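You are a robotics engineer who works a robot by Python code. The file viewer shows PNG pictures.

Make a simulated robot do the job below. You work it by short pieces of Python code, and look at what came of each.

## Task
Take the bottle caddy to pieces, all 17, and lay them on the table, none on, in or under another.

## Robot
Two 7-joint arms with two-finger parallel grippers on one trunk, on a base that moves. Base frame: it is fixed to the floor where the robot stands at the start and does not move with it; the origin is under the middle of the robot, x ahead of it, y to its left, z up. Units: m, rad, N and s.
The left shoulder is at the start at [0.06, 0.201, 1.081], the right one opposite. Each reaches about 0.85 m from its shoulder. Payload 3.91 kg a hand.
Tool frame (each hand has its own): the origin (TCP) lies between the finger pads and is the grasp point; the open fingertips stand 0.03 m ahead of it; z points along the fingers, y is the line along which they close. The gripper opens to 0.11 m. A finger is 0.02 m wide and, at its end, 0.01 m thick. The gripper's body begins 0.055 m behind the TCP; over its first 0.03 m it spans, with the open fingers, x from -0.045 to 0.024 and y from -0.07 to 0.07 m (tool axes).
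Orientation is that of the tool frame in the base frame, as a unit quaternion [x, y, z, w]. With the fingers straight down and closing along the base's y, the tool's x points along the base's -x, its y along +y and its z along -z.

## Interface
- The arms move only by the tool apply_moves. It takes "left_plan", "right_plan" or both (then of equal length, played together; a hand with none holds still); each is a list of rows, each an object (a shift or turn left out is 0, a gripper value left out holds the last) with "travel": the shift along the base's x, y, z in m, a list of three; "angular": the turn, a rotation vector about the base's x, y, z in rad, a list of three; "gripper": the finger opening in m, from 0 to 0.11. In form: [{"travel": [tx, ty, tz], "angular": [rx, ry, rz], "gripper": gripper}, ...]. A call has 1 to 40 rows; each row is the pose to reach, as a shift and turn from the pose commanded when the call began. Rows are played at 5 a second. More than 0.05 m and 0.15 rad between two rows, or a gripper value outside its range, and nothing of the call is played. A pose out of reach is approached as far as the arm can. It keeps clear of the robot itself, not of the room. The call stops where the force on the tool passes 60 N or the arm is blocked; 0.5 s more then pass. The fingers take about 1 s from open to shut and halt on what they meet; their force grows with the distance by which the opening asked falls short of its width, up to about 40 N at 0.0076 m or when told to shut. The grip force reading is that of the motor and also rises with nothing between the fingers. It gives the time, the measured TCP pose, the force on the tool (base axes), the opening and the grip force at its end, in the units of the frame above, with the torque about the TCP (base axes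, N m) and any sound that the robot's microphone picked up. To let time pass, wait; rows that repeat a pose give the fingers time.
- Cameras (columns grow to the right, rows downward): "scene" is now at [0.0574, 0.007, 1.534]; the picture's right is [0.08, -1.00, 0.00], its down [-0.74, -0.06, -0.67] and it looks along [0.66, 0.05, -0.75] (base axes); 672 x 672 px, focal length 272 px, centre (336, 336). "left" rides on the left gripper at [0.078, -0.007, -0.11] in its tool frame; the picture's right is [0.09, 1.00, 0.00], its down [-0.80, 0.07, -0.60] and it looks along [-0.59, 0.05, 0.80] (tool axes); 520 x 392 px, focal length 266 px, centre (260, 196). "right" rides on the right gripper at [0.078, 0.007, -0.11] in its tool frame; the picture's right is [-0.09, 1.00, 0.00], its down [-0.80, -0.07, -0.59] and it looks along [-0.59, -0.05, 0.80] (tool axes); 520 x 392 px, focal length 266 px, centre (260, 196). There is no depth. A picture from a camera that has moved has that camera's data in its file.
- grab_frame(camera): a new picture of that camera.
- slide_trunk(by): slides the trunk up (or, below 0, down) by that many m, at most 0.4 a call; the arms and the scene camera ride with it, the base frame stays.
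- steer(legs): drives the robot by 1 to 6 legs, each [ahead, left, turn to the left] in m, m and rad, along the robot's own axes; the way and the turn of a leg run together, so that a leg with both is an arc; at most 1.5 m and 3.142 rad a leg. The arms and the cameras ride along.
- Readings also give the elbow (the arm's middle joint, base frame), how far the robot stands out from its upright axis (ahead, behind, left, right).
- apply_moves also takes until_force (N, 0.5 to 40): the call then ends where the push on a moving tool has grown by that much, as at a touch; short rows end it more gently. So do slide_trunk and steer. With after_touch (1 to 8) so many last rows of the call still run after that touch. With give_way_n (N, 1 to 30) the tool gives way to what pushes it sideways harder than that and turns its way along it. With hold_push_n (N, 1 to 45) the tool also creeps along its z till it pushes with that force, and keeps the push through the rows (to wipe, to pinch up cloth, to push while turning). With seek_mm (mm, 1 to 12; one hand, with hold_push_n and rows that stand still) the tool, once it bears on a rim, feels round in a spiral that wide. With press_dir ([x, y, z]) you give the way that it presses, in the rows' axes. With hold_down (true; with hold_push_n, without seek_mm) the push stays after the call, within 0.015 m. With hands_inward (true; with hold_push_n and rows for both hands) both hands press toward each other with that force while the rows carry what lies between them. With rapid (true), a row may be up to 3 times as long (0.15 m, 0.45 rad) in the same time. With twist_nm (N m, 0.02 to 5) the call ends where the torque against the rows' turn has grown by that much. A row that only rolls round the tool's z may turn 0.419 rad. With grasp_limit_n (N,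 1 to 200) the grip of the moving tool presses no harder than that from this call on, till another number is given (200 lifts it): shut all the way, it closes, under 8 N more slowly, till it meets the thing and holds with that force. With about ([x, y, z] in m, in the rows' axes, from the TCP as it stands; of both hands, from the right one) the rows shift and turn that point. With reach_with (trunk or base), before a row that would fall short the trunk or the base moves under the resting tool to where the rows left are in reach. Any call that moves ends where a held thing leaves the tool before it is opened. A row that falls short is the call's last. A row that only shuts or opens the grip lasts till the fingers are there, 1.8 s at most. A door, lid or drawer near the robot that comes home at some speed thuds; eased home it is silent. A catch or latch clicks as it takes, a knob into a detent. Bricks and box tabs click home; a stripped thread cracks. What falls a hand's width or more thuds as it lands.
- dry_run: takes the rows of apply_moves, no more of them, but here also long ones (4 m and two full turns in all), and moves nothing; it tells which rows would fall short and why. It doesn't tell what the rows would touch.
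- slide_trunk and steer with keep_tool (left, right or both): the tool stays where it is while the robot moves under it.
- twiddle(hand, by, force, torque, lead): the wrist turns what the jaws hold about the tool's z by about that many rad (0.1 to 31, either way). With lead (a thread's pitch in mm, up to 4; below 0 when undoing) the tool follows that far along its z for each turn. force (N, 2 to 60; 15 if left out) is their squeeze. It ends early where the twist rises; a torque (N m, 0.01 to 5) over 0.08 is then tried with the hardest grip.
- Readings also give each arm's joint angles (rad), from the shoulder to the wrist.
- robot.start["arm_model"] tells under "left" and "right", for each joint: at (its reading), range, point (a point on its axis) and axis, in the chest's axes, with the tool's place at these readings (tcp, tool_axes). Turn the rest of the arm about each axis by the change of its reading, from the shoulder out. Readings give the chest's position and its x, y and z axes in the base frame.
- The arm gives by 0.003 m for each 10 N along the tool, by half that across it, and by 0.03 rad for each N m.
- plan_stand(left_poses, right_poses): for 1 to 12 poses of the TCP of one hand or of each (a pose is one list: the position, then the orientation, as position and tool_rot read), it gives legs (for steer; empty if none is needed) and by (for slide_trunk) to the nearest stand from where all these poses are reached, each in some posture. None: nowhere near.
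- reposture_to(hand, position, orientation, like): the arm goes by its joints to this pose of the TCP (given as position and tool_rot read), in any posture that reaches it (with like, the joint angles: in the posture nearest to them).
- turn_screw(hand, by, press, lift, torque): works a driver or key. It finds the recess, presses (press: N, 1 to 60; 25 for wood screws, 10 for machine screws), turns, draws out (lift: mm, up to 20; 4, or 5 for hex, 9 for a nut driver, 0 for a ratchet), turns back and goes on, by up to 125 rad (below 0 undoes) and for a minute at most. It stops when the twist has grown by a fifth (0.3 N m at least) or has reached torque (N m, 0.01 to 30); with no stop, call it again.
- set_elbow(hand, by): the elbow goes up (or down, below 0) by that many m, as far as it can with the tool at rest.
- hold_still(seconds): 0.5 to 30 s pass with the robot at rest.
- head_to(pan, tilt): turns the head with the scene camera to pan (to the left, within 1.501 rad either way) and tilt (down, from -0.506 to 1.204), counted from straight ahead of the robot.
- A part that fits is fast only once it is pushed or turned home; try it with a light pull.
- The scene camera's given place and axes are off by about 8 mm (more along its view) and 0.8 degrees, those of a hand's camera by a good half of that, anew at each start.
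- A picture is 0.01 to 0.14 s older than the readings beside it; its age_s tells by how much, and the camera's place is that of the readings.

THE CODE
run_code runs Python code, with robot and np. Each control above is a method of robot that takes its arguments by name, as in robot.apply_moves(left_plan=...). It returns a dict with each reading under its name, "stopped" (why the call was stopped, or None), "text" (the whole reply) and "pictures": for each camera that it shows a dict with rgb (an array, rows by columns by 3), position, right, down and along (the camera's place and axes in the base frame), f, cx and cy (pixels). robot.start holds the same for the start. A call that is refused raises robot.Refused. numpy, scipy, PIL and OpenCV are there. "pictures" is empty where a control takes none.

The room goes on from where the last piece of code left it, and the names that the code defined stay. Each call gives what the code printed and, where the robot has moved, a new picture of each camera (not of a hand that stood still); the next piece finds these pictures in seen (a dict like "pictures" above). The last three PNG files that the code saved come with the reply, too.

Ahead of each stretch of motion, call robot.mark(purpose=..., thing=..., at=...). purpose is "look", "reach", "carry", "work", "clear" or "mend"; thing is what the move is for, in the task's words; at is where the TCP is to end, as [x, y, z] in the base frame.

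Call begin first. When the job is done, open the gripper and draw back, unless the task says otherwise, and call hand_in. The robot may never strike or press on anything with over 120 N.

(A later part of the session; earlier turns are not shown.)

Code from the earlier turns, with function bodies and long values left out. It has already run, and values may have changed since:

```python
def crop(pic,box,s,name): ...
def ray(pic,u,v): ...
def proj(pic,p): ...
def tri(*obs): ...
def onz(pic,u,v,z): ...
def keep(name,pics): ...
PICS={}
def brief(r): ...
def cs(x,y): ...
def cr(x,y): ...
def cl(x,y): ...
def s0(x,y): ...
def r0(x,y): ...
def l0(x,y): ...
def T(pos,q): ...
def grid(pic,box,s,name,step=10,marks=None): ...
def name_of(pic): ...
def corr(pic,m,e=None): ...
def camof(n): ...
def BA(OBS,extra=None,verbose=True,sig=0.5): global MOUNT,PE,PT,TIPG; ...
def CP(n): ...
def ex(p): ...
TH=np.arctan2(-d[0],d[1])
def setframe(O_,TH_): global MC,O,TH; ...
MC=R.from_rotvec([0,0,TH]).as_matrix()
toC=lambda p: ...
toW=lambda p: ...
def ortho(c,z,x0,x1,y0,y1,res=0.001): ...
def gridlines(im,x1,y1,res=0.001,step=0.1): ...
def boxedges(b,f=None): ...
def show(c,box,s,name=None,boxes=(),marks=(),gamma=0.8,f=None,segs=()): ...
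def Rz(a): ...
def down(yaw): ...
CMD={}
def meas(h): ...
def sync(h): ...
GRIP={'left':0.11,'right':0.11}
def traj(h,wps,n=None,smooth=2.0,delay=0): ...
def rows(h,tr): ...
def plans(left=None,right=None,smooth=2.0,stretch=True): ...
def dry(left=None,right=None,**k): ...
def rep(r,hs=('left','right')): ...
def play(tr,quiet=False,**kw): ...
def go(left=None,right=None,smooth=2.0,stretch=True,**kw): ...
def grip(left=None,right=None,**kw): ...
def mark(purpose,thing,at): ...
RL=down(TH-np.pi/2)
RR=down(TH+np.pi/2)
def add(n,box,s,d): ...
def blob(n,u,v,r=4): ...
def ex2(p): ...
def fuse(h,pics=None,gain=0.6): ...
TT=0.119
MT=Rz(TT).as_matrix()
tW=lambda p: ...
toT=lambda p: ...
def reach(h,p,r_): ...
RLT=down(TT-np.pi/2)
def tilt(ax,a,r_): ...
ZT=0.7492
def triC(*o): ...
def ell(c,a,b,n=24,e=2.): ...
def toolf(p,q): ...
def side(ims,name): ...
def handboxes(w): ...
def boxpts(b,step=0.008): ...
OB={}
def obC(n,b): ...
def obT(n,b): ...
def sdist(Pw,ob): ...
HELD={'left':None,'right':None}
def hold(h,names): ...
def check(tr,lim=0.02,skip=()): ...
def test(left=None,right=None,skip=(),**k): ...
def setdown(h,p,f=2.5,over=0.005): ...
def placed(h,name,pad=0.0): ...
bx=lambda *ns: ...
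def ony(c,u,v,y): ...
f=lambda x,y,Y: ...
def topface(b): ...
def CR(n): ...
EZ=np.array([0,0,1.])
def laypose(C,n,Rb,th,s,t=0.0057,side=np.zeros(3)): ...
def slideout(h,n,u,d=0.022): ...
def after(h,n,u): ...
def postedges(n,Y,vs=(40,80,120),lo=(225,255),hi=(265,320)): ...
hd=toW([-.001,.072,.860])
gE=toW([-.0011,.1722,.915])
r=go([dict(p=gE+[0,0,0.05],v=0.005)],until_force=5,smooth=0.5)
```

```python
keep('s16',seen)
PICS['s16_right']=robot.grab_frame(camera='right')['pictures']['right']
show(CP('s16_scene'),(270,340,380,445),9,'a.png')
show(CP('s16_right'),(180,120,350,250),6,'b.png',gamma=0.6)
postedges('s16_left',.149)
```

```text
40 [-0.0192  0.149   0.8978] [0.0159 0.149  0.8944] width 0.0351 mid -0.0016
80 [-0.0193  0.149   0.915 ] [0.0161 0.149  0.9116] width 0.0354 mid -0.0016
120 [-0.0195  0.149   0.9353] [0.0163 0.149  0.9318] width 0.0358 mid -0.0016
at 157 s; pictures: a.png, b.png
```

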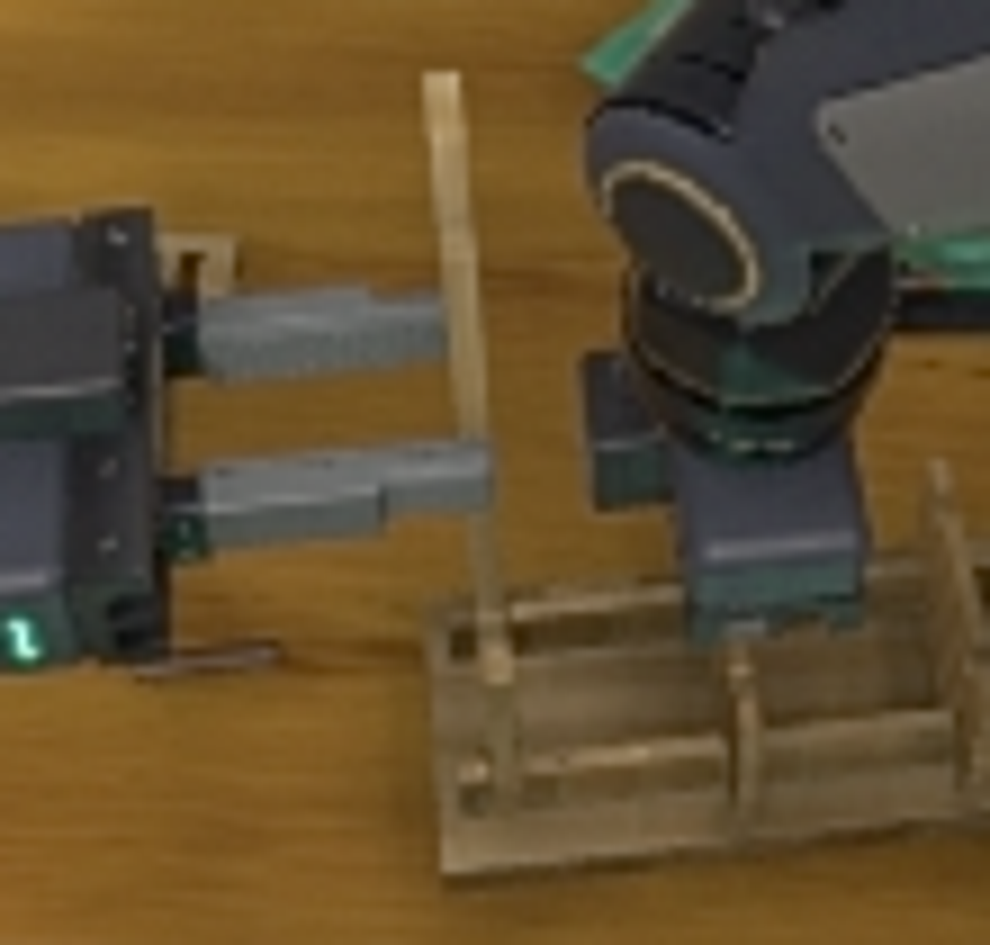

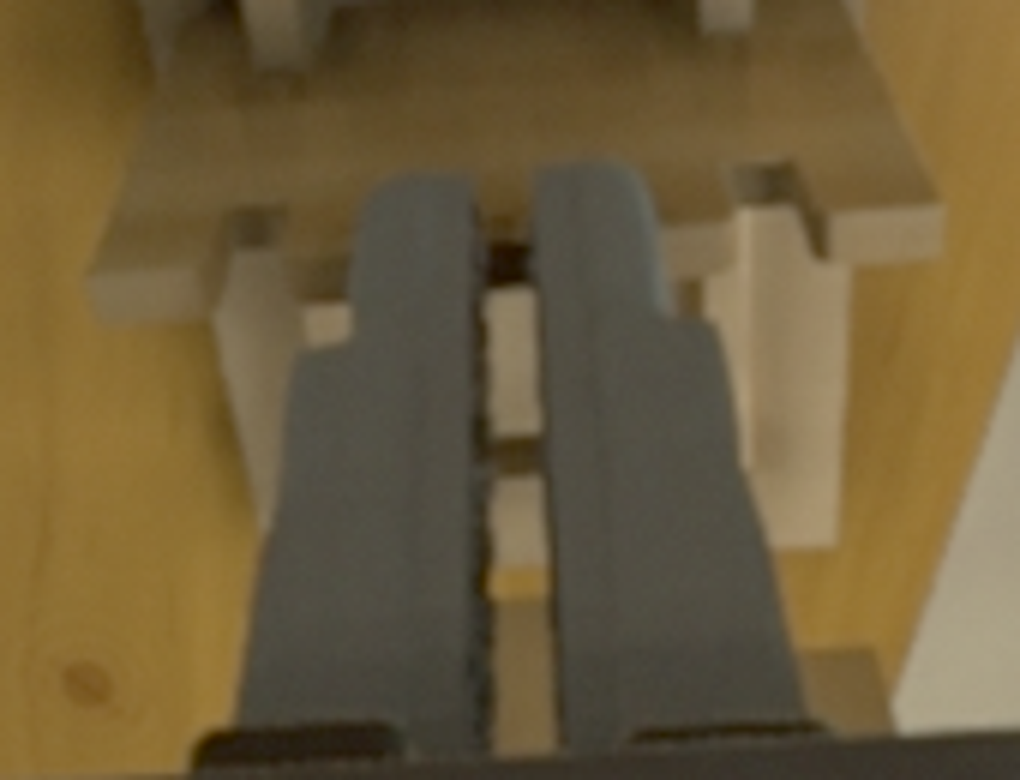

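```python
setframe(toW([-.0008,.0015,0]),TH)
for n in list(OB):
    if n.startswith(('base','post','foot','lo','div')): OB[n]=(O.copy(),MC.copy(),OB[n][2])
obC('postL',[(-.0178,.0178),(.141,.149),(.7505+.05,1.036+.05)]);obC('footL',[(-.041,.041),(.141,.149),(.7655+.05,.830+.05)])
hold('left',['postL','footL'])
obT('pinL',[(.088,.105),(.155,.21),(ZT,ZT+.008)]);obT('pinR',[(.158,.175),(-.328,-.275),(ZT,ZT+.008)])
pE=tW([0.062,0.36,ZT+0.0305])
wl=[dict(p=CMD['left'][0]+MC@[0,0.06,0.02],v=0.03),dict(p=pE+[0,0,0.14],r=RLT),dict(p=pE+[0,0,0.045]),dict(p=pE+[0,0,0.006],v=0.02)]
RER=tilt(MC[:,0],np.pi/2,RR);gR=toW([0,-.171,.915])
wr=[dict(p=CMD['right'][0]+[0,0,0.05],v=0.025),dict(p=toW([-.11,-.02,.97]),r=tilt(MC[:,0],0.3,RR)),dict(p=toW([-.11,-.20,.96]),r=tilt(MC[:,0],1.2,RR),g=0.04),dict(p=gR+MC@[-.02,-.09,.01],r=RER,g=0.065),dict(p=gR+MC@[0,-.05,0],v=0.025)]
test(wl,wr)
```

```text
left 22 rows {'loF*': (0.0114, 'held', 1), 'loB*': (0.0114, 'held', 1), 'table': (0.0065, 'tip+', 22), 'table*': (0.0068, 'held', 22)}
right 22 rows {'div1': (0.0061, 'tip+', 1)}
every row is in reach
at 157 s; pictures: scene
```

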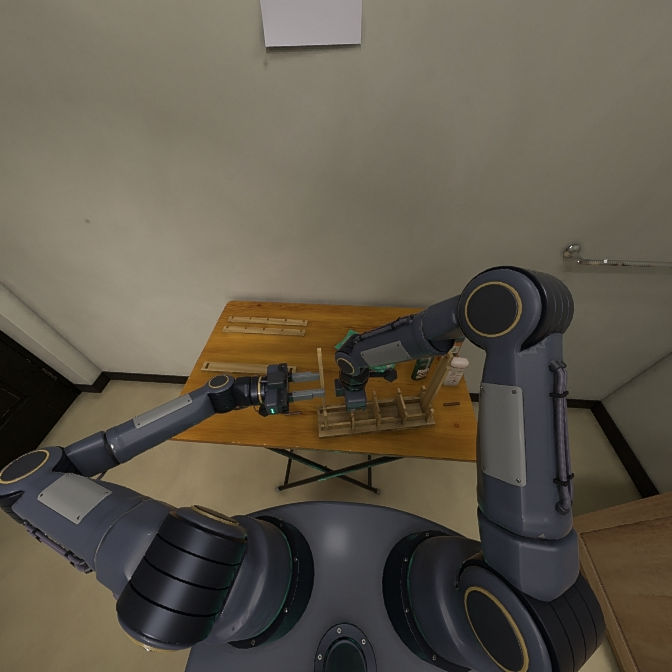

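```python
mark('carry','left end post',pE)
r=go(wl,wr,quiet=True)
if not r['stopped']:
    r=setdown('left',pE,f=2.0,over=0.004)
    print((CMD['left'][0]-pE)@MT,toT(r['right_elbow']),r['right_joint angles'])
```

```text
t 164.0 stopped: stopped in row 6 (left hand): the force on the tool changed by as much as was asked; the commanded pose now lies on the row's line, as far along as the tool got
  left C [0.038  0.4248 0.78  ] err mm [0. 0. 0.] rot [0. 0. 0.] F [ 0.  -0.3 -0.8] Tq [0.02 0.03 0.  ] w 0.0352 gf 40.2
  right C [-6.000e-04 -2.231e-01  9.083e-01] err mm [-0.6 -2.1 -6.7] rot [-0.004  0.003  0.002] F [-0.7  0.7  0.2] Tq [-0.01  0.    0.  ] w 0.0649 gf 0.2
  > left joints allow a turn about the tool's z of: [1.92, -5.934]
  > stopped in row 6 (left hand): the force on the tool changed by as much as was asked; the commanded pose now lies on the row's line, as far along as the tool got
[0.0010357  0.00127141 0.0003    ] [-0.07073625 -0.47284628  1.104     ] [0.895, 1.23, 0.539, 1.091, 0.37, 1.752, -2.248]
at 164 s; pictures: scene, right, left
```

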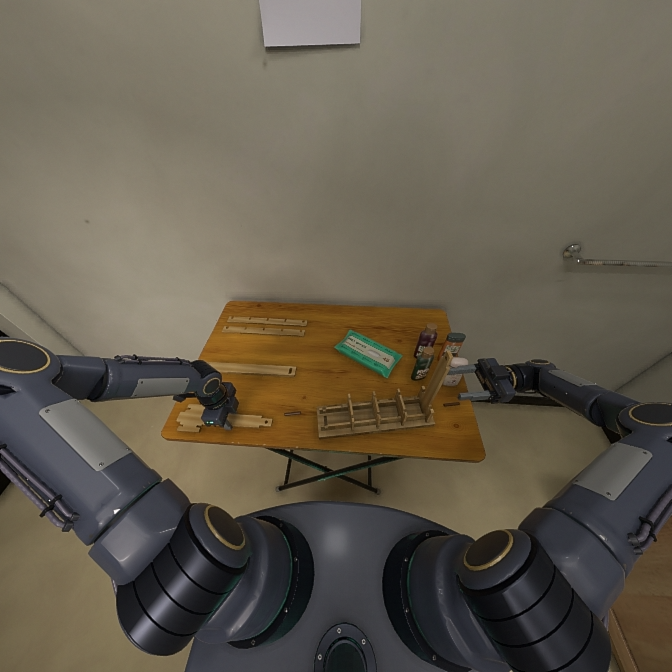

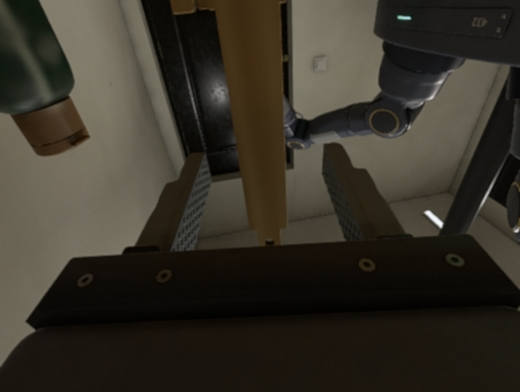

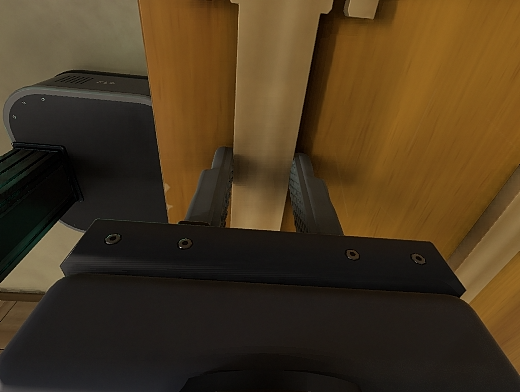

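```python
keep('s17',seen);fuse('right',seen,gain=1.0)
postedges('s17_right',-.149,vs=(40,80,120,160,200),lo=(205,255),hi=(270,300))
placed('left','endL')
hd=toW([0,-.071,.863])
GRIP['left']=0.047
wl=[dict(p=CMD['left'][0]+[0,0,0.03],v=0.02),dict(p=toW([0.02,.30,.90]),g=0.03),dict(p=hd+MC@[0,.05,.07],r=RL,g=0.004),dict(p=hd+[0,0,0.03],v=0.03),dict(p=hd+[0,0,0.002],v=0.015)]
tr=plans(wl);check(tr)
p,q=CMD['right'][0],meas('right')[1]
tipsR=[p+q.apply([sx*.0095,sy*.0325,.0298]) for sx in(-1,1) for sy in(-1,1)]
show(CP('s17_scene'),(395,340,490,435),10,'a.png',boxes=bx('postR'),marks=tipsR)
```

```text
right cam-based minus cmd [-0.9 -2.2 -7.8] reading [-0.6 -2.1 -6.7]
40 [ 0.0201 -0.149   0.8492] [-0.0159 -0.149   0.8525] width -0.036 mid 0.0021
80 [ 0.0201 -0.149   0.8712] [-0.0161 -0.149   0.8745] width -0.0362 mid 0.002
120 [ 0.0204 -0.149   0.8972] [-0.0152 -0.149   0.9005] width -0.0356 mid 0.0026
160 [ 0.0206 -0.149   0.9285] [-0.0162 -0.149   0.9319] width -0.0368 mid 0.0022
200 [ 0.02   -0.149   0.9669] [-0.0144 -0.149   0.9701] width -0.0344 mid 0.0028
left 20 rows {'table': (0.0032, 'tip-', 1), 'endL': (-0.0037, 'tip-', 1), 'div3': (0.005, 'tip+', 20)}
at 164 s; pictures: a.png
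```

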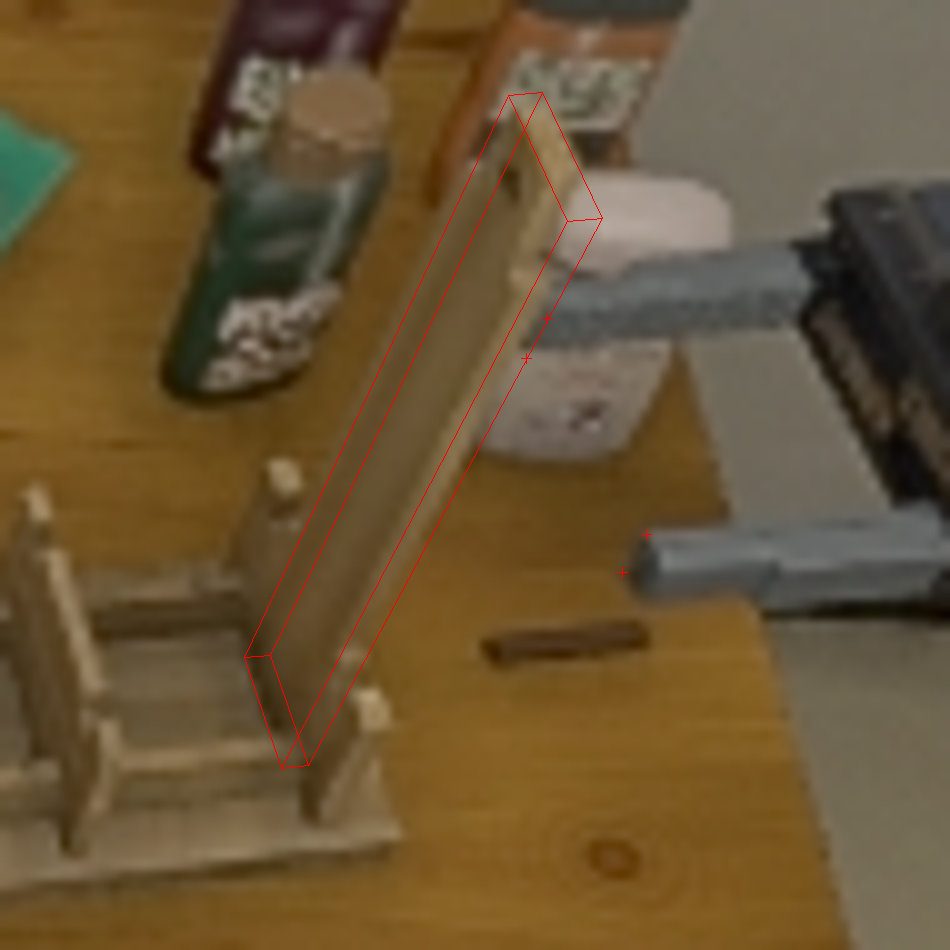

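```python
mark('clear','left end post',CMD['left'][0]+[0,0,0.04])
r=grip(left=0.047,quiet=True)
gR=toW([.0022,-.171,.915])
mark('reach','right end post, and the caddy to hold it down',gR)
hd=toW([0.001,-.071,.863])
wl=[dict(p=CMD['left'][0]+[0,0,0.03],v=0.02),dict(p=toW([0.02,.30,.90]),g=0.03),dict(p=hd+MC@[0,.05,.07],r=RL,g=0.004),dict(p=hd+[0,0,0.03],v=0.03),dict(p=hd+[0,0,0.003],v=0.015)]
r=go(wl,[dict(t=13),dict(p=gR,g=0.048,v=0.01)])
```

```text
t 170.5 stopped: None
  left C [ 2.000e-04 -7.140e-02  8.665e-01] err mm [-0.8 -0.4  0.5] rot [ 0.006  0.002 -0.003] F [-0.3 -0.6 -0.8] Tq [-0.01 -0.03  0.01] w 0.0057 gf 0.1
  right C [ 0.0015 -0.1725  0.9158] err mm [-0.7 -1.5  0.8] rot [-0.003  0.005 -0.   ] F [ 0.7 -0.   0. ] Tq [ 0.   -0.02 -0.01] w 0.0481 gf 0.0
  > left joints allow a turn about the tool's z of: [2.967, -4.189]
  > right joints allow a turn about the tool's z of: [5.585, -1.571]
at 171 s; pictures: scene, right, left
```

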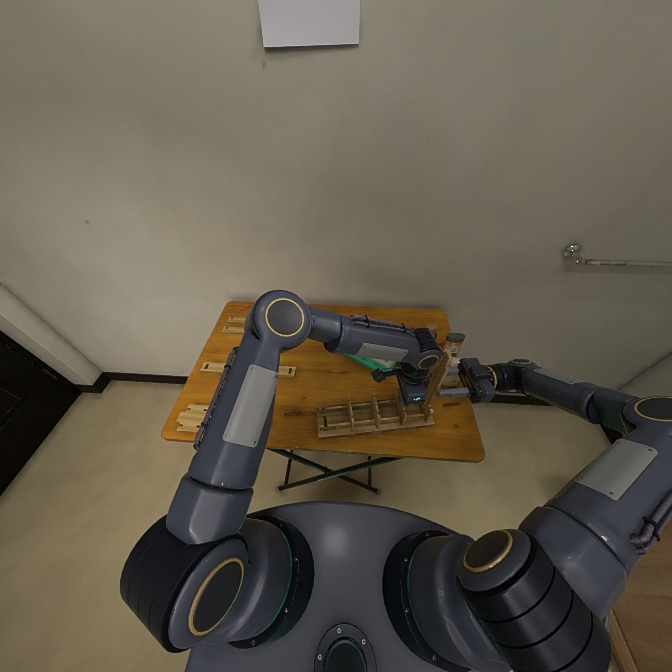

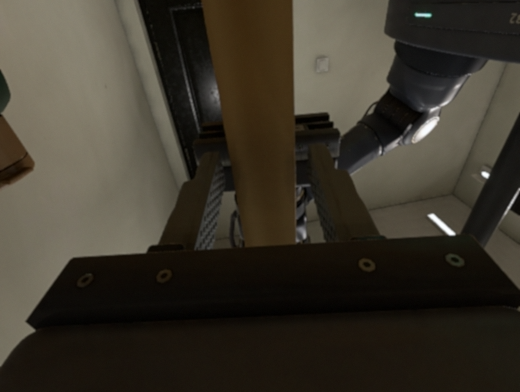

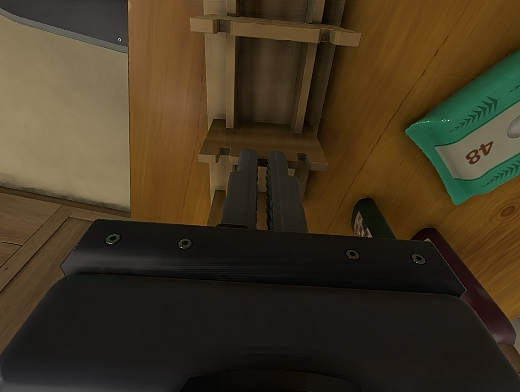

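```python
keep('s18',seen);fuse('left',seen);fuse('right',seen)
postedges('s18_right',-.149,vs=(30,60,90,120),lo=(205,255),hi=(270,310))
show(CP('s18_scene'),(380,340,490,435),10,'a.png')
c=CR('s18_left')
show(c,(170,0,350,235),4,'b.png',boxes=[topface(b) for b in bx('loF','loB','div3','div2','base')],gamma=0.55)
```

```text
left cam-based minus cmd [-0.3  0.1  0.5] reading [-0.8 -0.4  0.5]
right cam-based minus cmd [-1.3 -0.8 -0.1] reading [-0.7 -1.5  0.8]
30 [ 0.0199 -0.149   0.8474] [-0.0149 -0.149   0.8505] width -0.0348 mid 0.0025
60 [ 0.0197 -0.149   0.8584] [-0.0151 -0.149   0.8616] width -0.0348 mid 0.0023
90 [ 0.019  -0.149   0.8709] [-0.0148 -0.149   0.874 ] width -0.0338 mid 0.0021
120 [ 0.0196 -0.149   0.885 ] [-0.0159 -0.149   0.8883] width -0.0355 mid 0.0018
at 171 s; pictures: a.png, b.png
```

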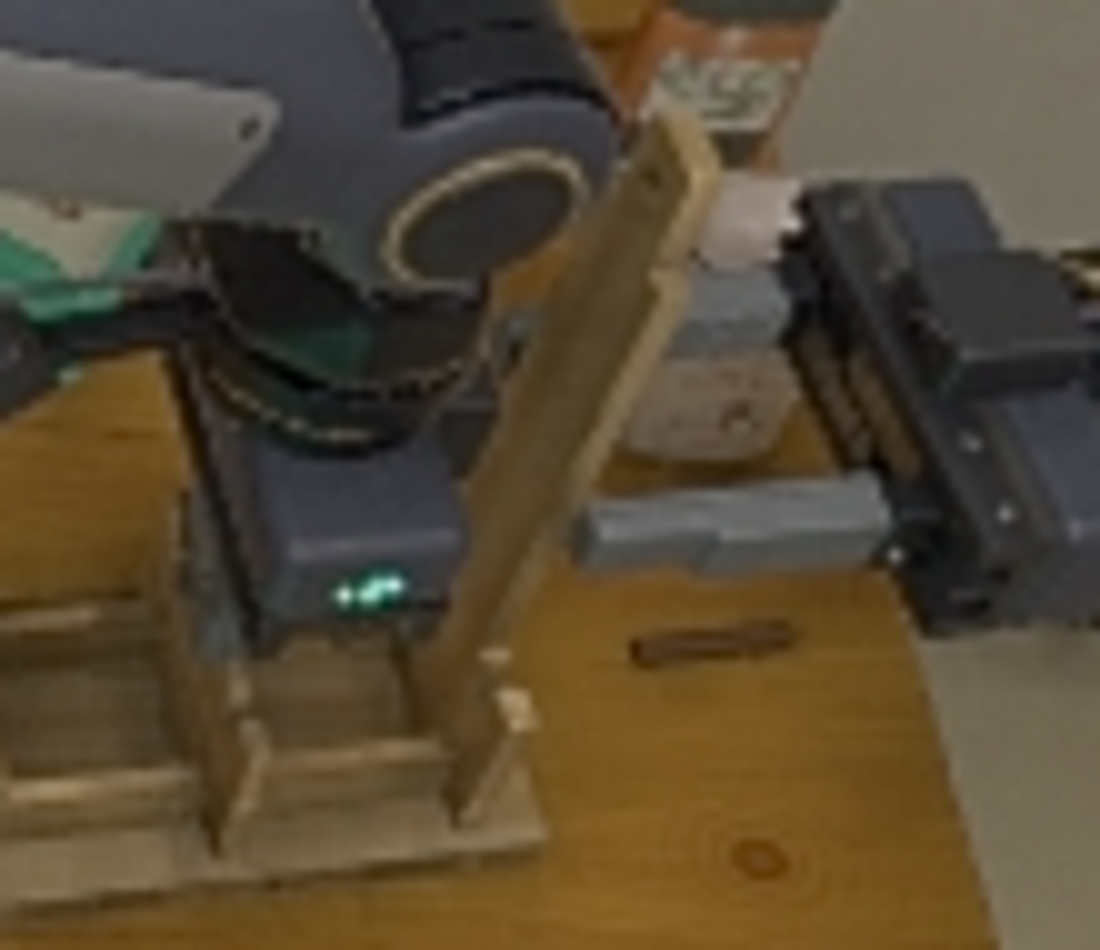

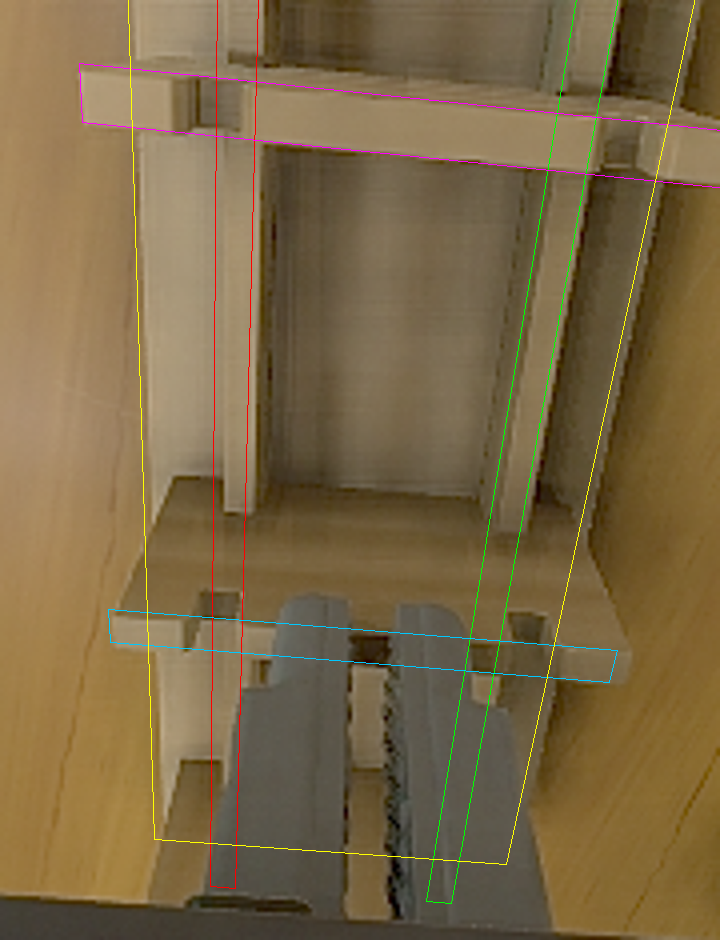

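```python
p,q=CMD['right'][0],meas('right')[1]
cs_=CP('s18_scene')
post=[(.0022-.0177,.0022+.0177),(-.149,-.141),(.83,1.004)]
fb=[(-.0095,.0095),(.024,.034),(.005,.0298)];fb2=[(-.0095,.0095),(-.034,-.024),(.005,.0298)]
segs=boxedges(fb,toolf(p,q))+boxedges(fb2,toolf(p,q))
side([show(cs_,(420,365,460,415),17,None,boxes=[post],segs=segs),show(cs_,(420,365,460,415),17,None)],'a.png')
print(proj(cs_,toW([[-.0155,-.141,.925],[-.0155,-.149,.925]])))
```

```text
[[437.06858466 387.73399315]
 [440.17385291 387.4361591 ]]
at 171 s; pictures: a.png
```

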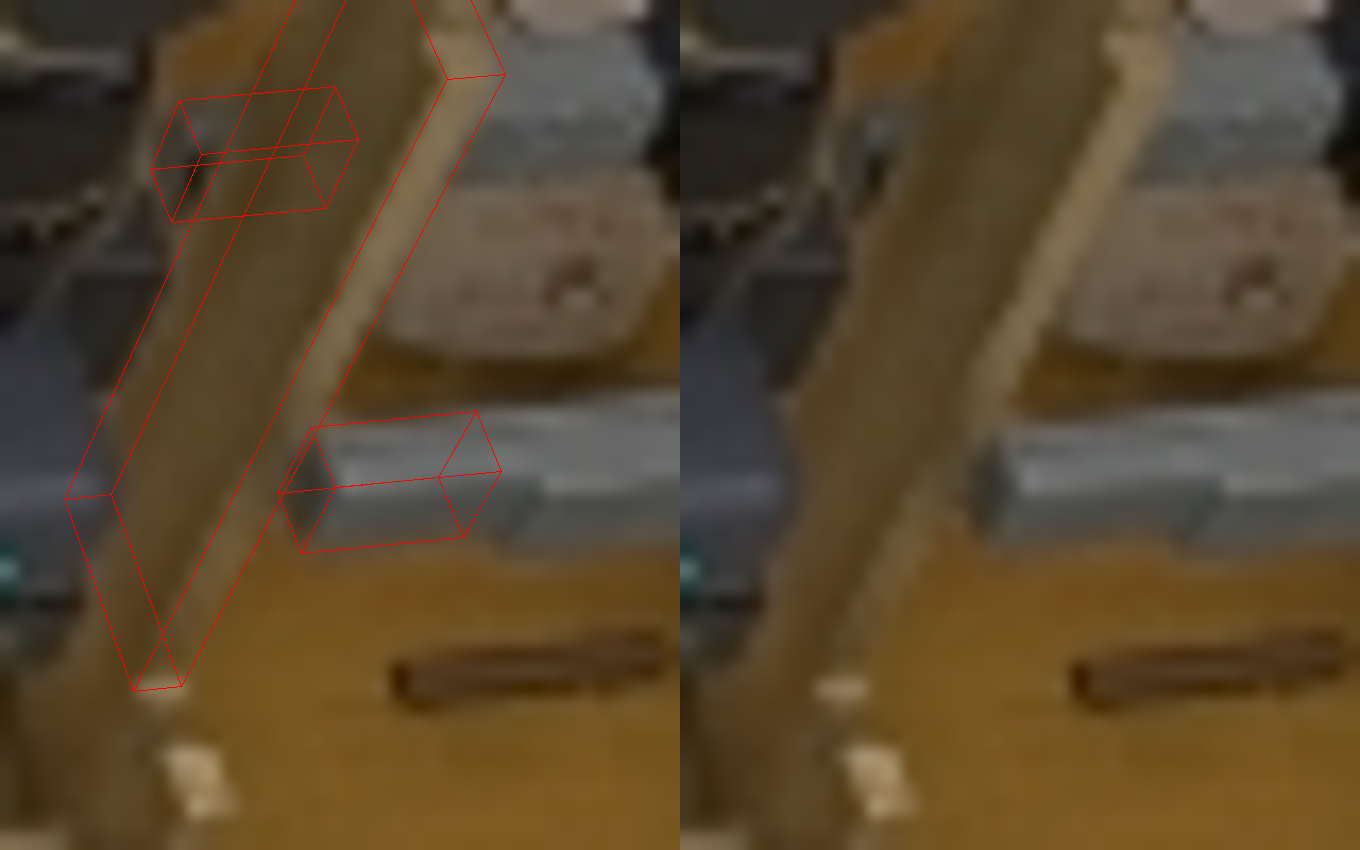

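```python
mark('work','caddy: hold it down',CMD['left'][0])
r=play({'left':[(CMD['left'][0],CMD['left'][1],0.004)]*4},hold_push_n=20,hold_down=True)
gR=toW([.0022,-.170,.915])
r=play({'right':[(gR,CMD['right'][1],0.04),(gR,CMD['right'][1],0.0)]},grasp_limit_n=200)
if 0.03<r['right_grip_width']<0.038 and r['left_wrist_force'][2]>12:
    mark('work','right end post: pull it out of the base',gR+[0,0,0.05])
    r=go(right=[dict(p=gR+[0,0,0.012],v=0.003),dict(p=gR+[0,0,0.05],v=0.005)],until_force=14,smooth=0.5)
```

```text
t 171.5 stopped: None
  left C [ 0.0009 -0.0733  0.865 ] err mm [0. 0. 0.] rot [0. 0. 0.] F [-1.   1.4 20.4] Tq [ 0.    0.08 -0.01] w 0.0057 gf 0.0
  right C [ 0.0011 -0.1723  0.9155] err mm [-0.5 -0.6  0.3] rot [-0.004  0.006  0.001] F [0.4 0.6 0.6] Tq [-0.01 -0.04 -0.02] w 0.0481 gf 0.1
  > left joints allow a turn about the tool's z of: [2.967, -4.189]
t 172.7 stopped: None
  left C [ 8.00e-04 -7.34e-02  8.65e-01] err mm [-0.  -0.1  0. ] rot [ 0.     0.003 -0.   ] F [-0.6  1.4 19.5] Tq [0.06 0.03 0.01] w 0.0057 gf 0.0
  right C [ 0.0032 -0.1705  0.915 ] err mm [ 1.  -0.5  0. ] rot [-0.003  0.001  0.003] F [ 1.2 -0.4  2.5] Tq [-0.09  0.02 -0.02] w 0.035 gf 40.1
  > right joints allow a turn about the tool's z of: [5.585, -1.571]
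t 176.4 stopped: None
  left C [ 4.000e-04 -7.120e-02  8.635e-01] err mm [-0.5  2.1 -1.5] rot [ 0.     0.003 -0.   ] F [-1.4  0.6 19. ] Tq [0.02 0.04 0.05] w 0.0057 gf 0.0
  right C [ 0.0019 -0.1682  0.9654] err mm [-0.3  1.8  0.4] rot [-0.003  0.005 -0.   ] F [ 0.2 -1.4 -0.1] Tq [-0.04 -0.03 -0.01] w 0.035 gf 40.3
  > right joints allow a turn about the tool's z of: [5.585, -1.745]
  > heard: pop
at 176 s; pictures: scene, right
```

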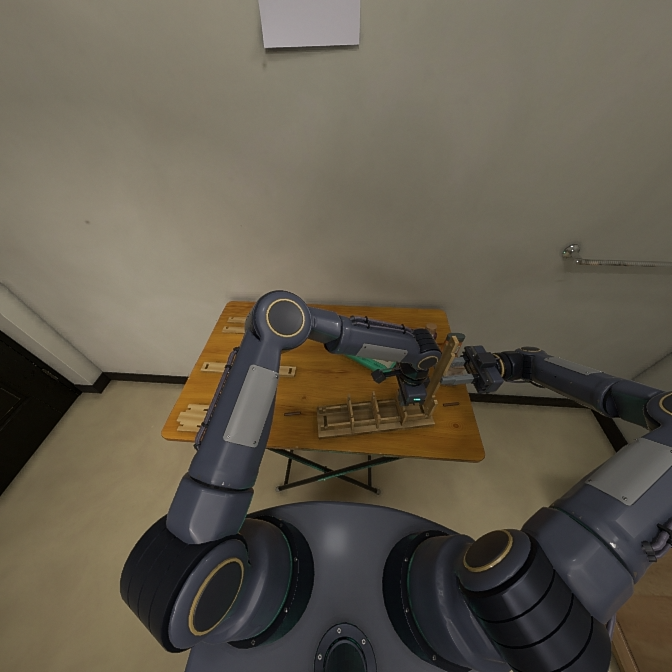

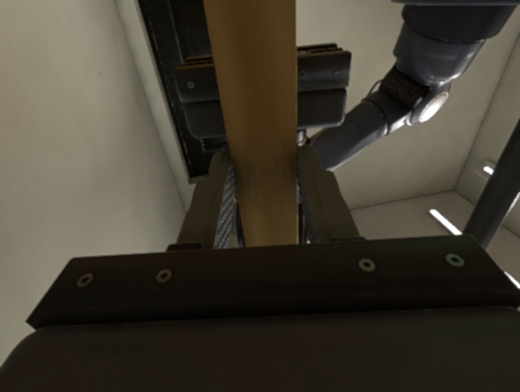

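```python
obC('postR',[(.0022-.0178,.0022+.0178),(-.149,-.141),(.7505+.05,1.036+.05)]);obC('footR',[(.0022-.041,.0022+.041),(-.149,-.141),(.7655+.05,.830+.05)])
RD=down(TH+0.008);gD=toW([0,.072,.8495])
CMD['left'][0]=CMD['left'][0]-[0,0,0.005]
wl=[dict(p=CMD['left'][0]+[0,0,0.04],v=0.025),dict(p=toW([0,-.01,.925]),r=Rz(0.15)*RL),dict(p=gD+[0,0,0.065],r=RD,g=0.024),dict(p=gD+[0,0,0.04],v=0.025)]
tr=plans(wl);check(tr)
mark('reach','left divider',gD)
r=play(tr)
```

```text
left 18 rows {'div3': (0.0032, 'tip+', 1)}
t 180.7 stopped: None
  left C [-6.000e-04  7.360e-02  8.849e-01] err mm [-0.6  1.6 -4.6] rot [0.003 0.008 0.004] F [-0.5 -0.2  0. ] Tq [ 0.02 -0.02 -0.02] w 0.0237 gf 0.1
  right C [ 0.0034 -0.1684  0.9645] err mm [ 1.2  1.6 -0.5] rot [-0.002  0.005  0.003] F [ 0.3  0.3 -0.6] Tq [0.   0.01 0.01] w 0.035 gf 39.5
  > left joints allow a turn about the tool's z of: [4.538, -3.142]
at 181 s; pictures: scene, left
```

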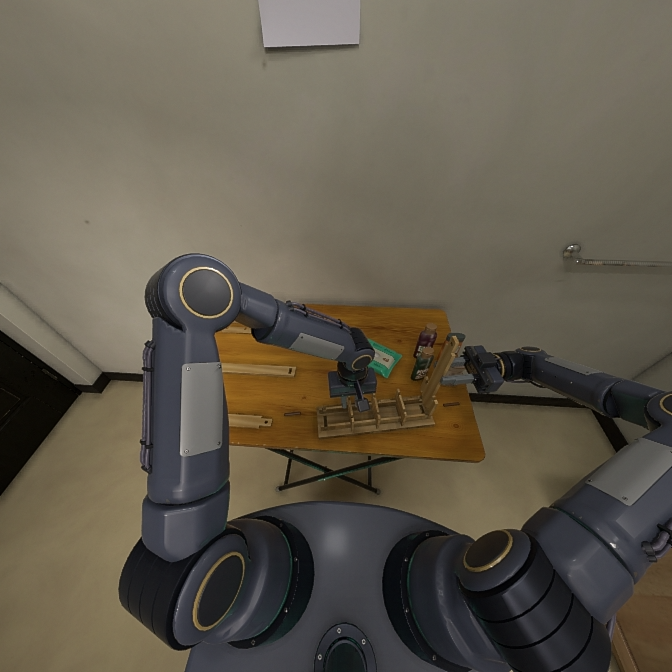

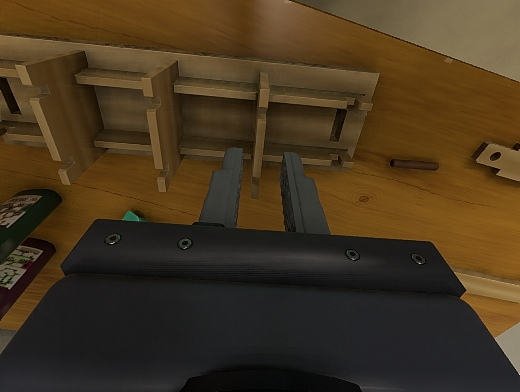

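```python
keep('s19',seen);fuse('left',seen,gain=1.0)
c=CR('s19_left')
side([show(c,(130,20,400,235),2.6,None,boxes=[topface(b) for b in bx('loF','loB','div1','div2','base')],gamma=0.55),show(c,(130,20,400,235),2.6,None,gamma=0.55)],'b.png')
```

```text
left cam-based minus cmd [-1.1  2.  -4.9] reading [-0.6  1.6 -4.6]
at 181 s; pictures: b.png
```

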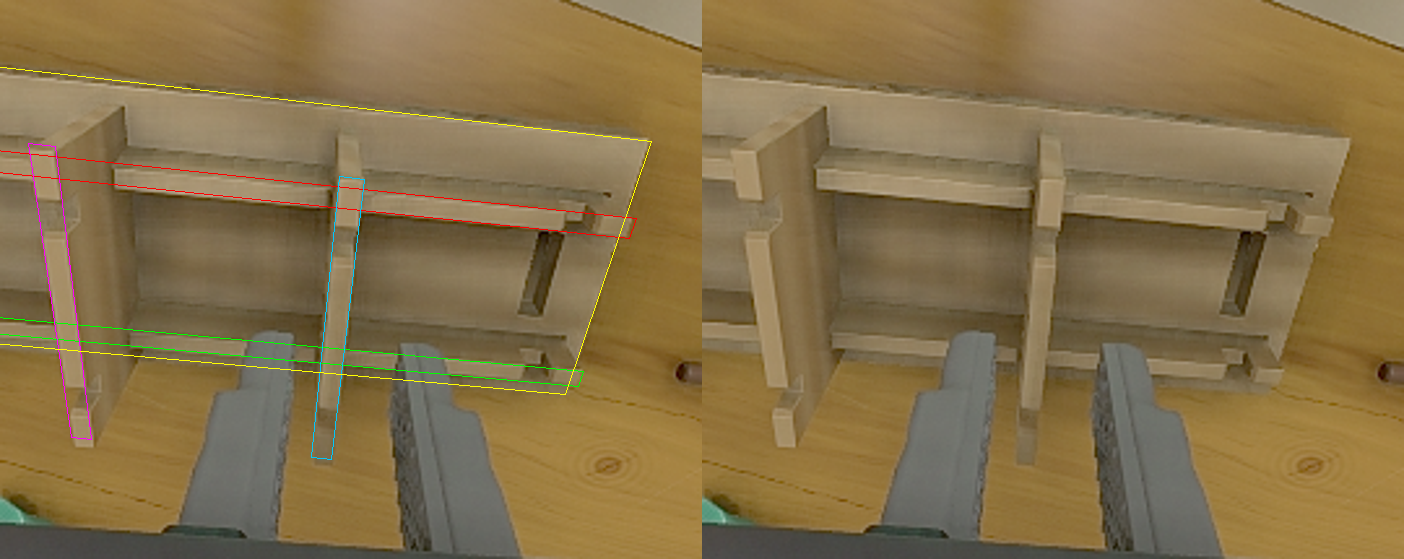

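```python
gD=toW([0.0005,.072,.8505])
r=go([dict(p=gD,g=0.016,v=0.018)],quiet=True)
r=grip(left=0.0,quiet=True);print(r['left_grip_width'],r['left_wrist_force'])
if 0.003<r['left_grip_width']<0.008:
    hold('left',['div1'])
    mark('work','left divider: lift it off the lower rails',gD+[0,0,0.036])
    r=go([dict(p=gD+[0,0,0.036],v=0.005)],until_force=3,smooth=1.0)
```

```text
0.0047 [0.2, -0.7, 0.5]
t 184.9 stopped: None
  left C [1.000e-04 7.290e-02 8.856e-01] err mm [-0.4  0.9 -0.9] rot [0.    0.002 0.002] F [ 0.2 -0.1 -0.5] Tq [0.01 0.02 0.02] w 0.0046 gf 40.2
  right C [ 0.0034 -0.1684  0.9645] err mm [ 1.2  1.6 -0.5] rot [-0.003  0.003  0.001] F [-0.1 -0.1 -0.6] Tq [-0.01  0.03 -0.02] w 0.035 gf 39.6
  > left joints allow a turn about the tool's z of: [4.538, -3.142]
at 185 s; pictures: scene, left
```

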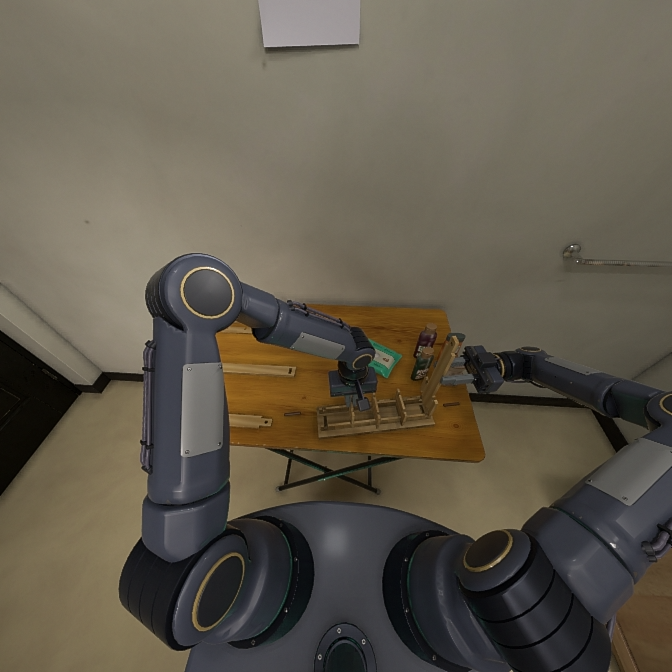

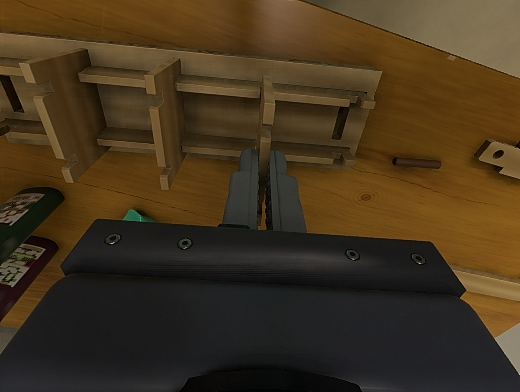

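```python
from scipy.spatial import cKDTree
def cloud(h,e):
    pp=[boxpts(b,0.015) for b in handboxes(e[2])]+([HELD[h][::3]] if HELD[h] is not None else [])
    return e[0]+e[1].apply(np.concatenate(pp))
def between(tr):
    N=len(next(iter(tr.values())));g=lambda h,i:tr[h][i] if h in tr else (CMD[h][0],CMD[h][1],GRIP[h])
    print('hand gap',[round(float(cKDTree(cloud('left',g('left',i))).query(cloud('right',g('right',i)))[0].min()),2) for i in range(N)])
hold('right',['postR','footR'])
OB.pop('packet')
pk=np.array([[.812,.015,0],[.905,.207,0]]);a=np.arctan2(*(pk[1]-pk[0])[[1,0]])
OB['packet']=(pk[0],Rz(a).as_matrix(),[(0,.215),(-.118,0),(ZT,ZT+.035)])
nL=MT[:,1];RDT=down(TT)
pL,RLay,uL,mL=laypose(tW([0.165,0.36,ZT]),nL,RDT,np.radians(55),0.0545)
wl=[dict(p=CMD['left'][0]+MC@[0.01,0.05,0.03]),dict(p=pL+[0,0,0.09]-nL*0.03,r=RLay),dict(p=pL+[0,0,0.035],v=0.03),dict(p=pL+[0,0,0.004],v=0.02)]
pR=toW([.112,.155,ZT+0.0305])
wr=[dict(t=2),dict(p=toW([0.002,-.16,1.0]),r=tilt(MC[:,0],1.3,RR)),dict(p=toW([0.05,.02,.99]),r=RR),dict(p=pR+[0,0,0.10]),dict(p=pR+[0,0,0.04],v=0.03),dict(p=pR+[0,0,0.005],v=0.02)]
test(wl,wr,stretch=False);between(plans(wl,wr,stretch=False))
```

```text
left 25 rows {'loF*': (0.0127, 'held', 1), 'loB*': (0.0127, 'held', 1), 'table*': (0.0033, 'held', 16), 'endL*': (0.0195, 'held', 25)}
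right 25 rows {'loF*': (0.0117, 'held', 2), 'loB*': (0.0095, 'held', 2), 'table': (0.0055, 'tip+', 25), 'table*': (0.0065, 'held', 25)}
every row is in reach
hand gap [0.15, 0.18, 0.21, 0.25, 0.28, 0.3, 0.32, 0.33, 0.35, 0.37, 0.37, 0.37, 0.37, 0.36, 0.35, 0.32, 0.28, 0.24, 0.2, 0.17, 0.14, 0.13, 0.13, 0.13, 0.13]
at 185 s; pictures: scene
```

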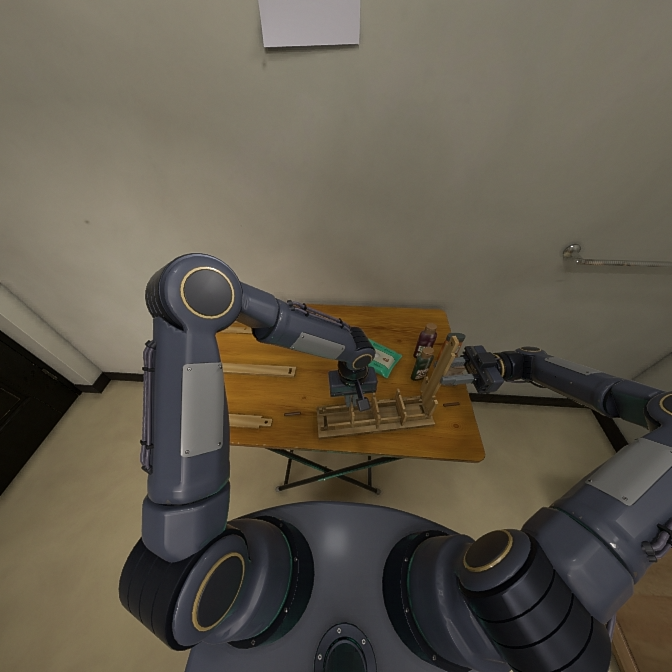

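```python
mark('carry','right end post and left divider',pR)
r=go(wl,wr,quiet=True)
if not r['stopped']:
    r=setdown('right',pR,f=2.0,over=0.004);print((CMD['right'][0]-pR)@MT)
    r=setdown('left',pL,f=2.0,over=0.004);print((CMD['left'][0]-pL)@MT)
```

```text
t 192.5 stopped: stopped in row 5 (right hand): the force on the tool changed by as much as was asked; the commanded pose now lies on the row's line, as far along as the tool got
  left C [0.1498 0.4726 0.8039] err mm [-0.4  0.8 -0.1] rot [ 0.     0.003 -0.001] F [0.5 0.5 0.8] Tq [ 0.05 -0.01 -0.02] w 0.0046 gf 40.0
  right C [0.1135 0.155  0.78  ] err mm [0. 0. 0.] rot [0. 0. 0.] F [-0.5 -0.   0.1] Tq [ 0.02 -0.04  0.01] w 0.035 gf 39.5
  > right joints allow a turn about the tool's z of: [4.538, -2.269]
  > stopped in row 5 (right hand): the force on the tool changed by as much as was asked; the commanded pose now lies on the row's line, as far along as the tool got
[0.00144345 0.00030584 0.0003    ]
t 194.0 stopped: stopped in row 5 (left hand): the force on the tool changed by as much as was asked; the commanded pose now lies on the row's line, as far along as the tool got
  left C [0.1508 0.4713 0.7993] err mm [0. 0. 0.] rot [0. 0. 0.] F [ 0.3 -0.2  0.2] Tq [-0.07 -0.02 -0.01] w 0.0046 gf 40.7
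  right C [0.1135 0.155  0.78  ] err mm [0. 0. 0.] rot [0. 0. 0.] F [-0.3 -0.1 -0.4] Tq [ 0.01  0.05 -0.02] w 0.035 gf 39.6
  > left joints allow a turn about the tool's z of: [2.618, -3.84]
  > stopped in row 5 (left hand): the force on the tool changed by as much as was asked; the commanded pose now lies on the row's line, as far along as the tool got
[ 0.0006947  -0.00033324 -0.00070179]
at 194 s; pictures: scene, right, left
```

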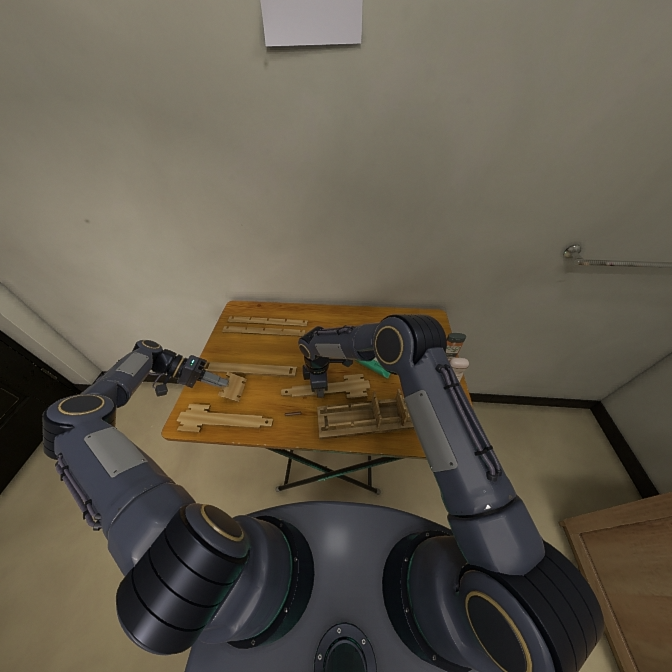

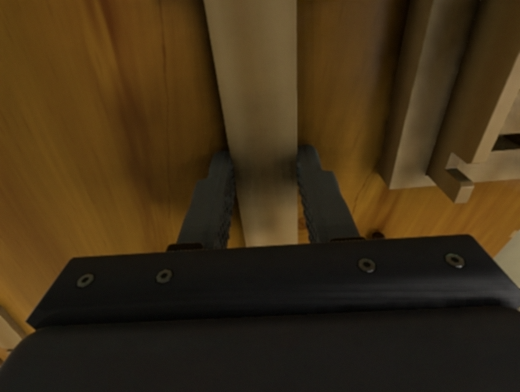

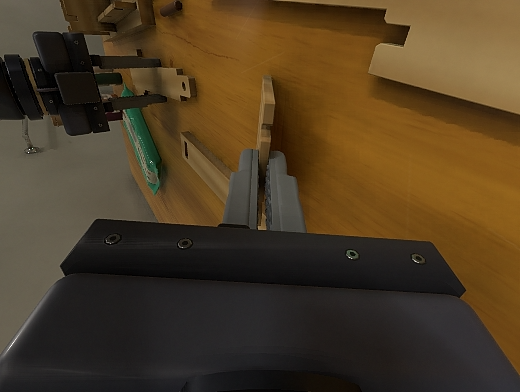

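```python
def placedW(h,name):
    p,q=CMD[h];Pc=toC(p+q.apply(HELD[h]));obC(name,[(Pc[:,k].min(),Pc[:,k].max()) for k in range(3)]);HELD[h]=None
placedW('right','endR');HELD['left']=None
mark('clear','left divider and right end post',CMD['left'][0]+nL*0.026+uL*0.05)
r=grip(left=0.013,right=0.047,quiet=True)
def slidediv(h,n,u):
    p=CMD[h][0];return [dict(p=p+n*0.025-EZ*0.010,v=0.007),dict(p=p+n*0.03+u*0.02,v=0.015),dict(p=p+n*0.03+u*0.02+EZ*0.05,v=0.03)]
g3=toW([0.0015,-.072,.8505])
wl=slidediv('left',nL,uL)
wr=[dict(p=CMD['right'][0]+[0,0,0.03],v=0.02),dict(p=toW([.08,.11,.90]),g=0.03,r=Rz(-0.4)*RR),dict(p=g3+[0,0,0.07],r=RD,g=0.024),dict(p=g3+[0,0,0.038],v=0.025)]
tr=plans(wl,wr,stretch=False,smooth=1.5);check(tr)
mark('reach','right divider',g3)
r=play(tr)
obT('d1',[(.124,.206),(.36,.425),(ZT,ZT+.006)])
```

```text
left 17 rows {'table': (0.0118, 'tip+', 5), 'handle': (0.0183, 'body', 3)}
right 17 rows {'table': (0.004, 'tip-', 1), 'endR': (-0.0029, 'tip-', 1)}
t 198.7 stopped: None
  left C [0.1591 0.516  0.8608] err mm [-0.1 -0.9  0. ] rot [ 0.001  0.004 -0.   ] F [1.  0.3 0.3] Tq [-0.01 -0.02 -0.01] w 0.0127 gf 0.1
  right C [ 8.00e-04 -7.19e-02  8.89e-01] err mm [-0.7  0.1  0.5] rot [ 0.004 -0.001 -0.004] F [-1.  -1.1  0.3] Tq [ 0.03  0.01 -0.02] w 0.0235 gf 0.0
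  > left joints allow a turn about the tool's z of: [2.443, -3.665]
  > right joints allow a turn about the tool's z of: [3.84, -3.84]
at 199 s; pictures: scene, right, left
```

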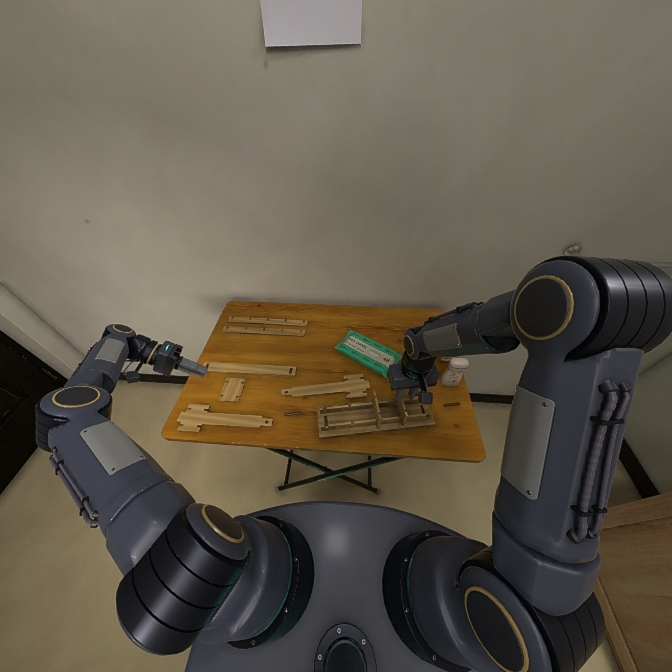

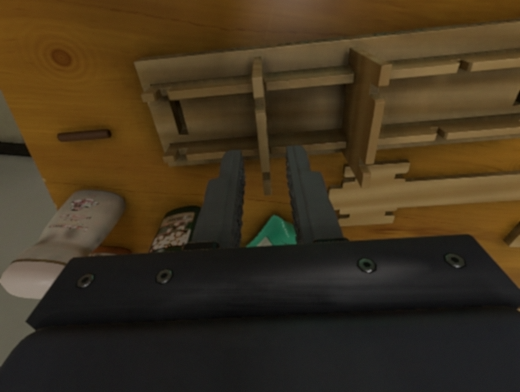

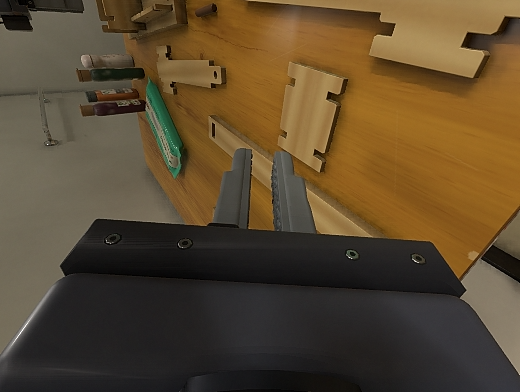

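```python
keep('s20',seen);fuse('left',seen);fuse('right',seen,gain=0.8)
c=CR('s20_right')
side([show(c,(130,20,400,235),2.6,None,boxes=[topface(b) for b in bx('loF','loB','div3','div2','base')],gamma=0.55),show(c,(130,20,400,235),2.6,None,gamma=0.55)],'b.png')
```

```text
left cam-based minus cmd [-1.3 -1.3  0.3] reading [-0.1 -0.9  0. ]
right cam-based minus cmd [-1.8  0.4  0.2] reading [-0.7  0.1  0.5]
at 199 s; pictures: b.png
```

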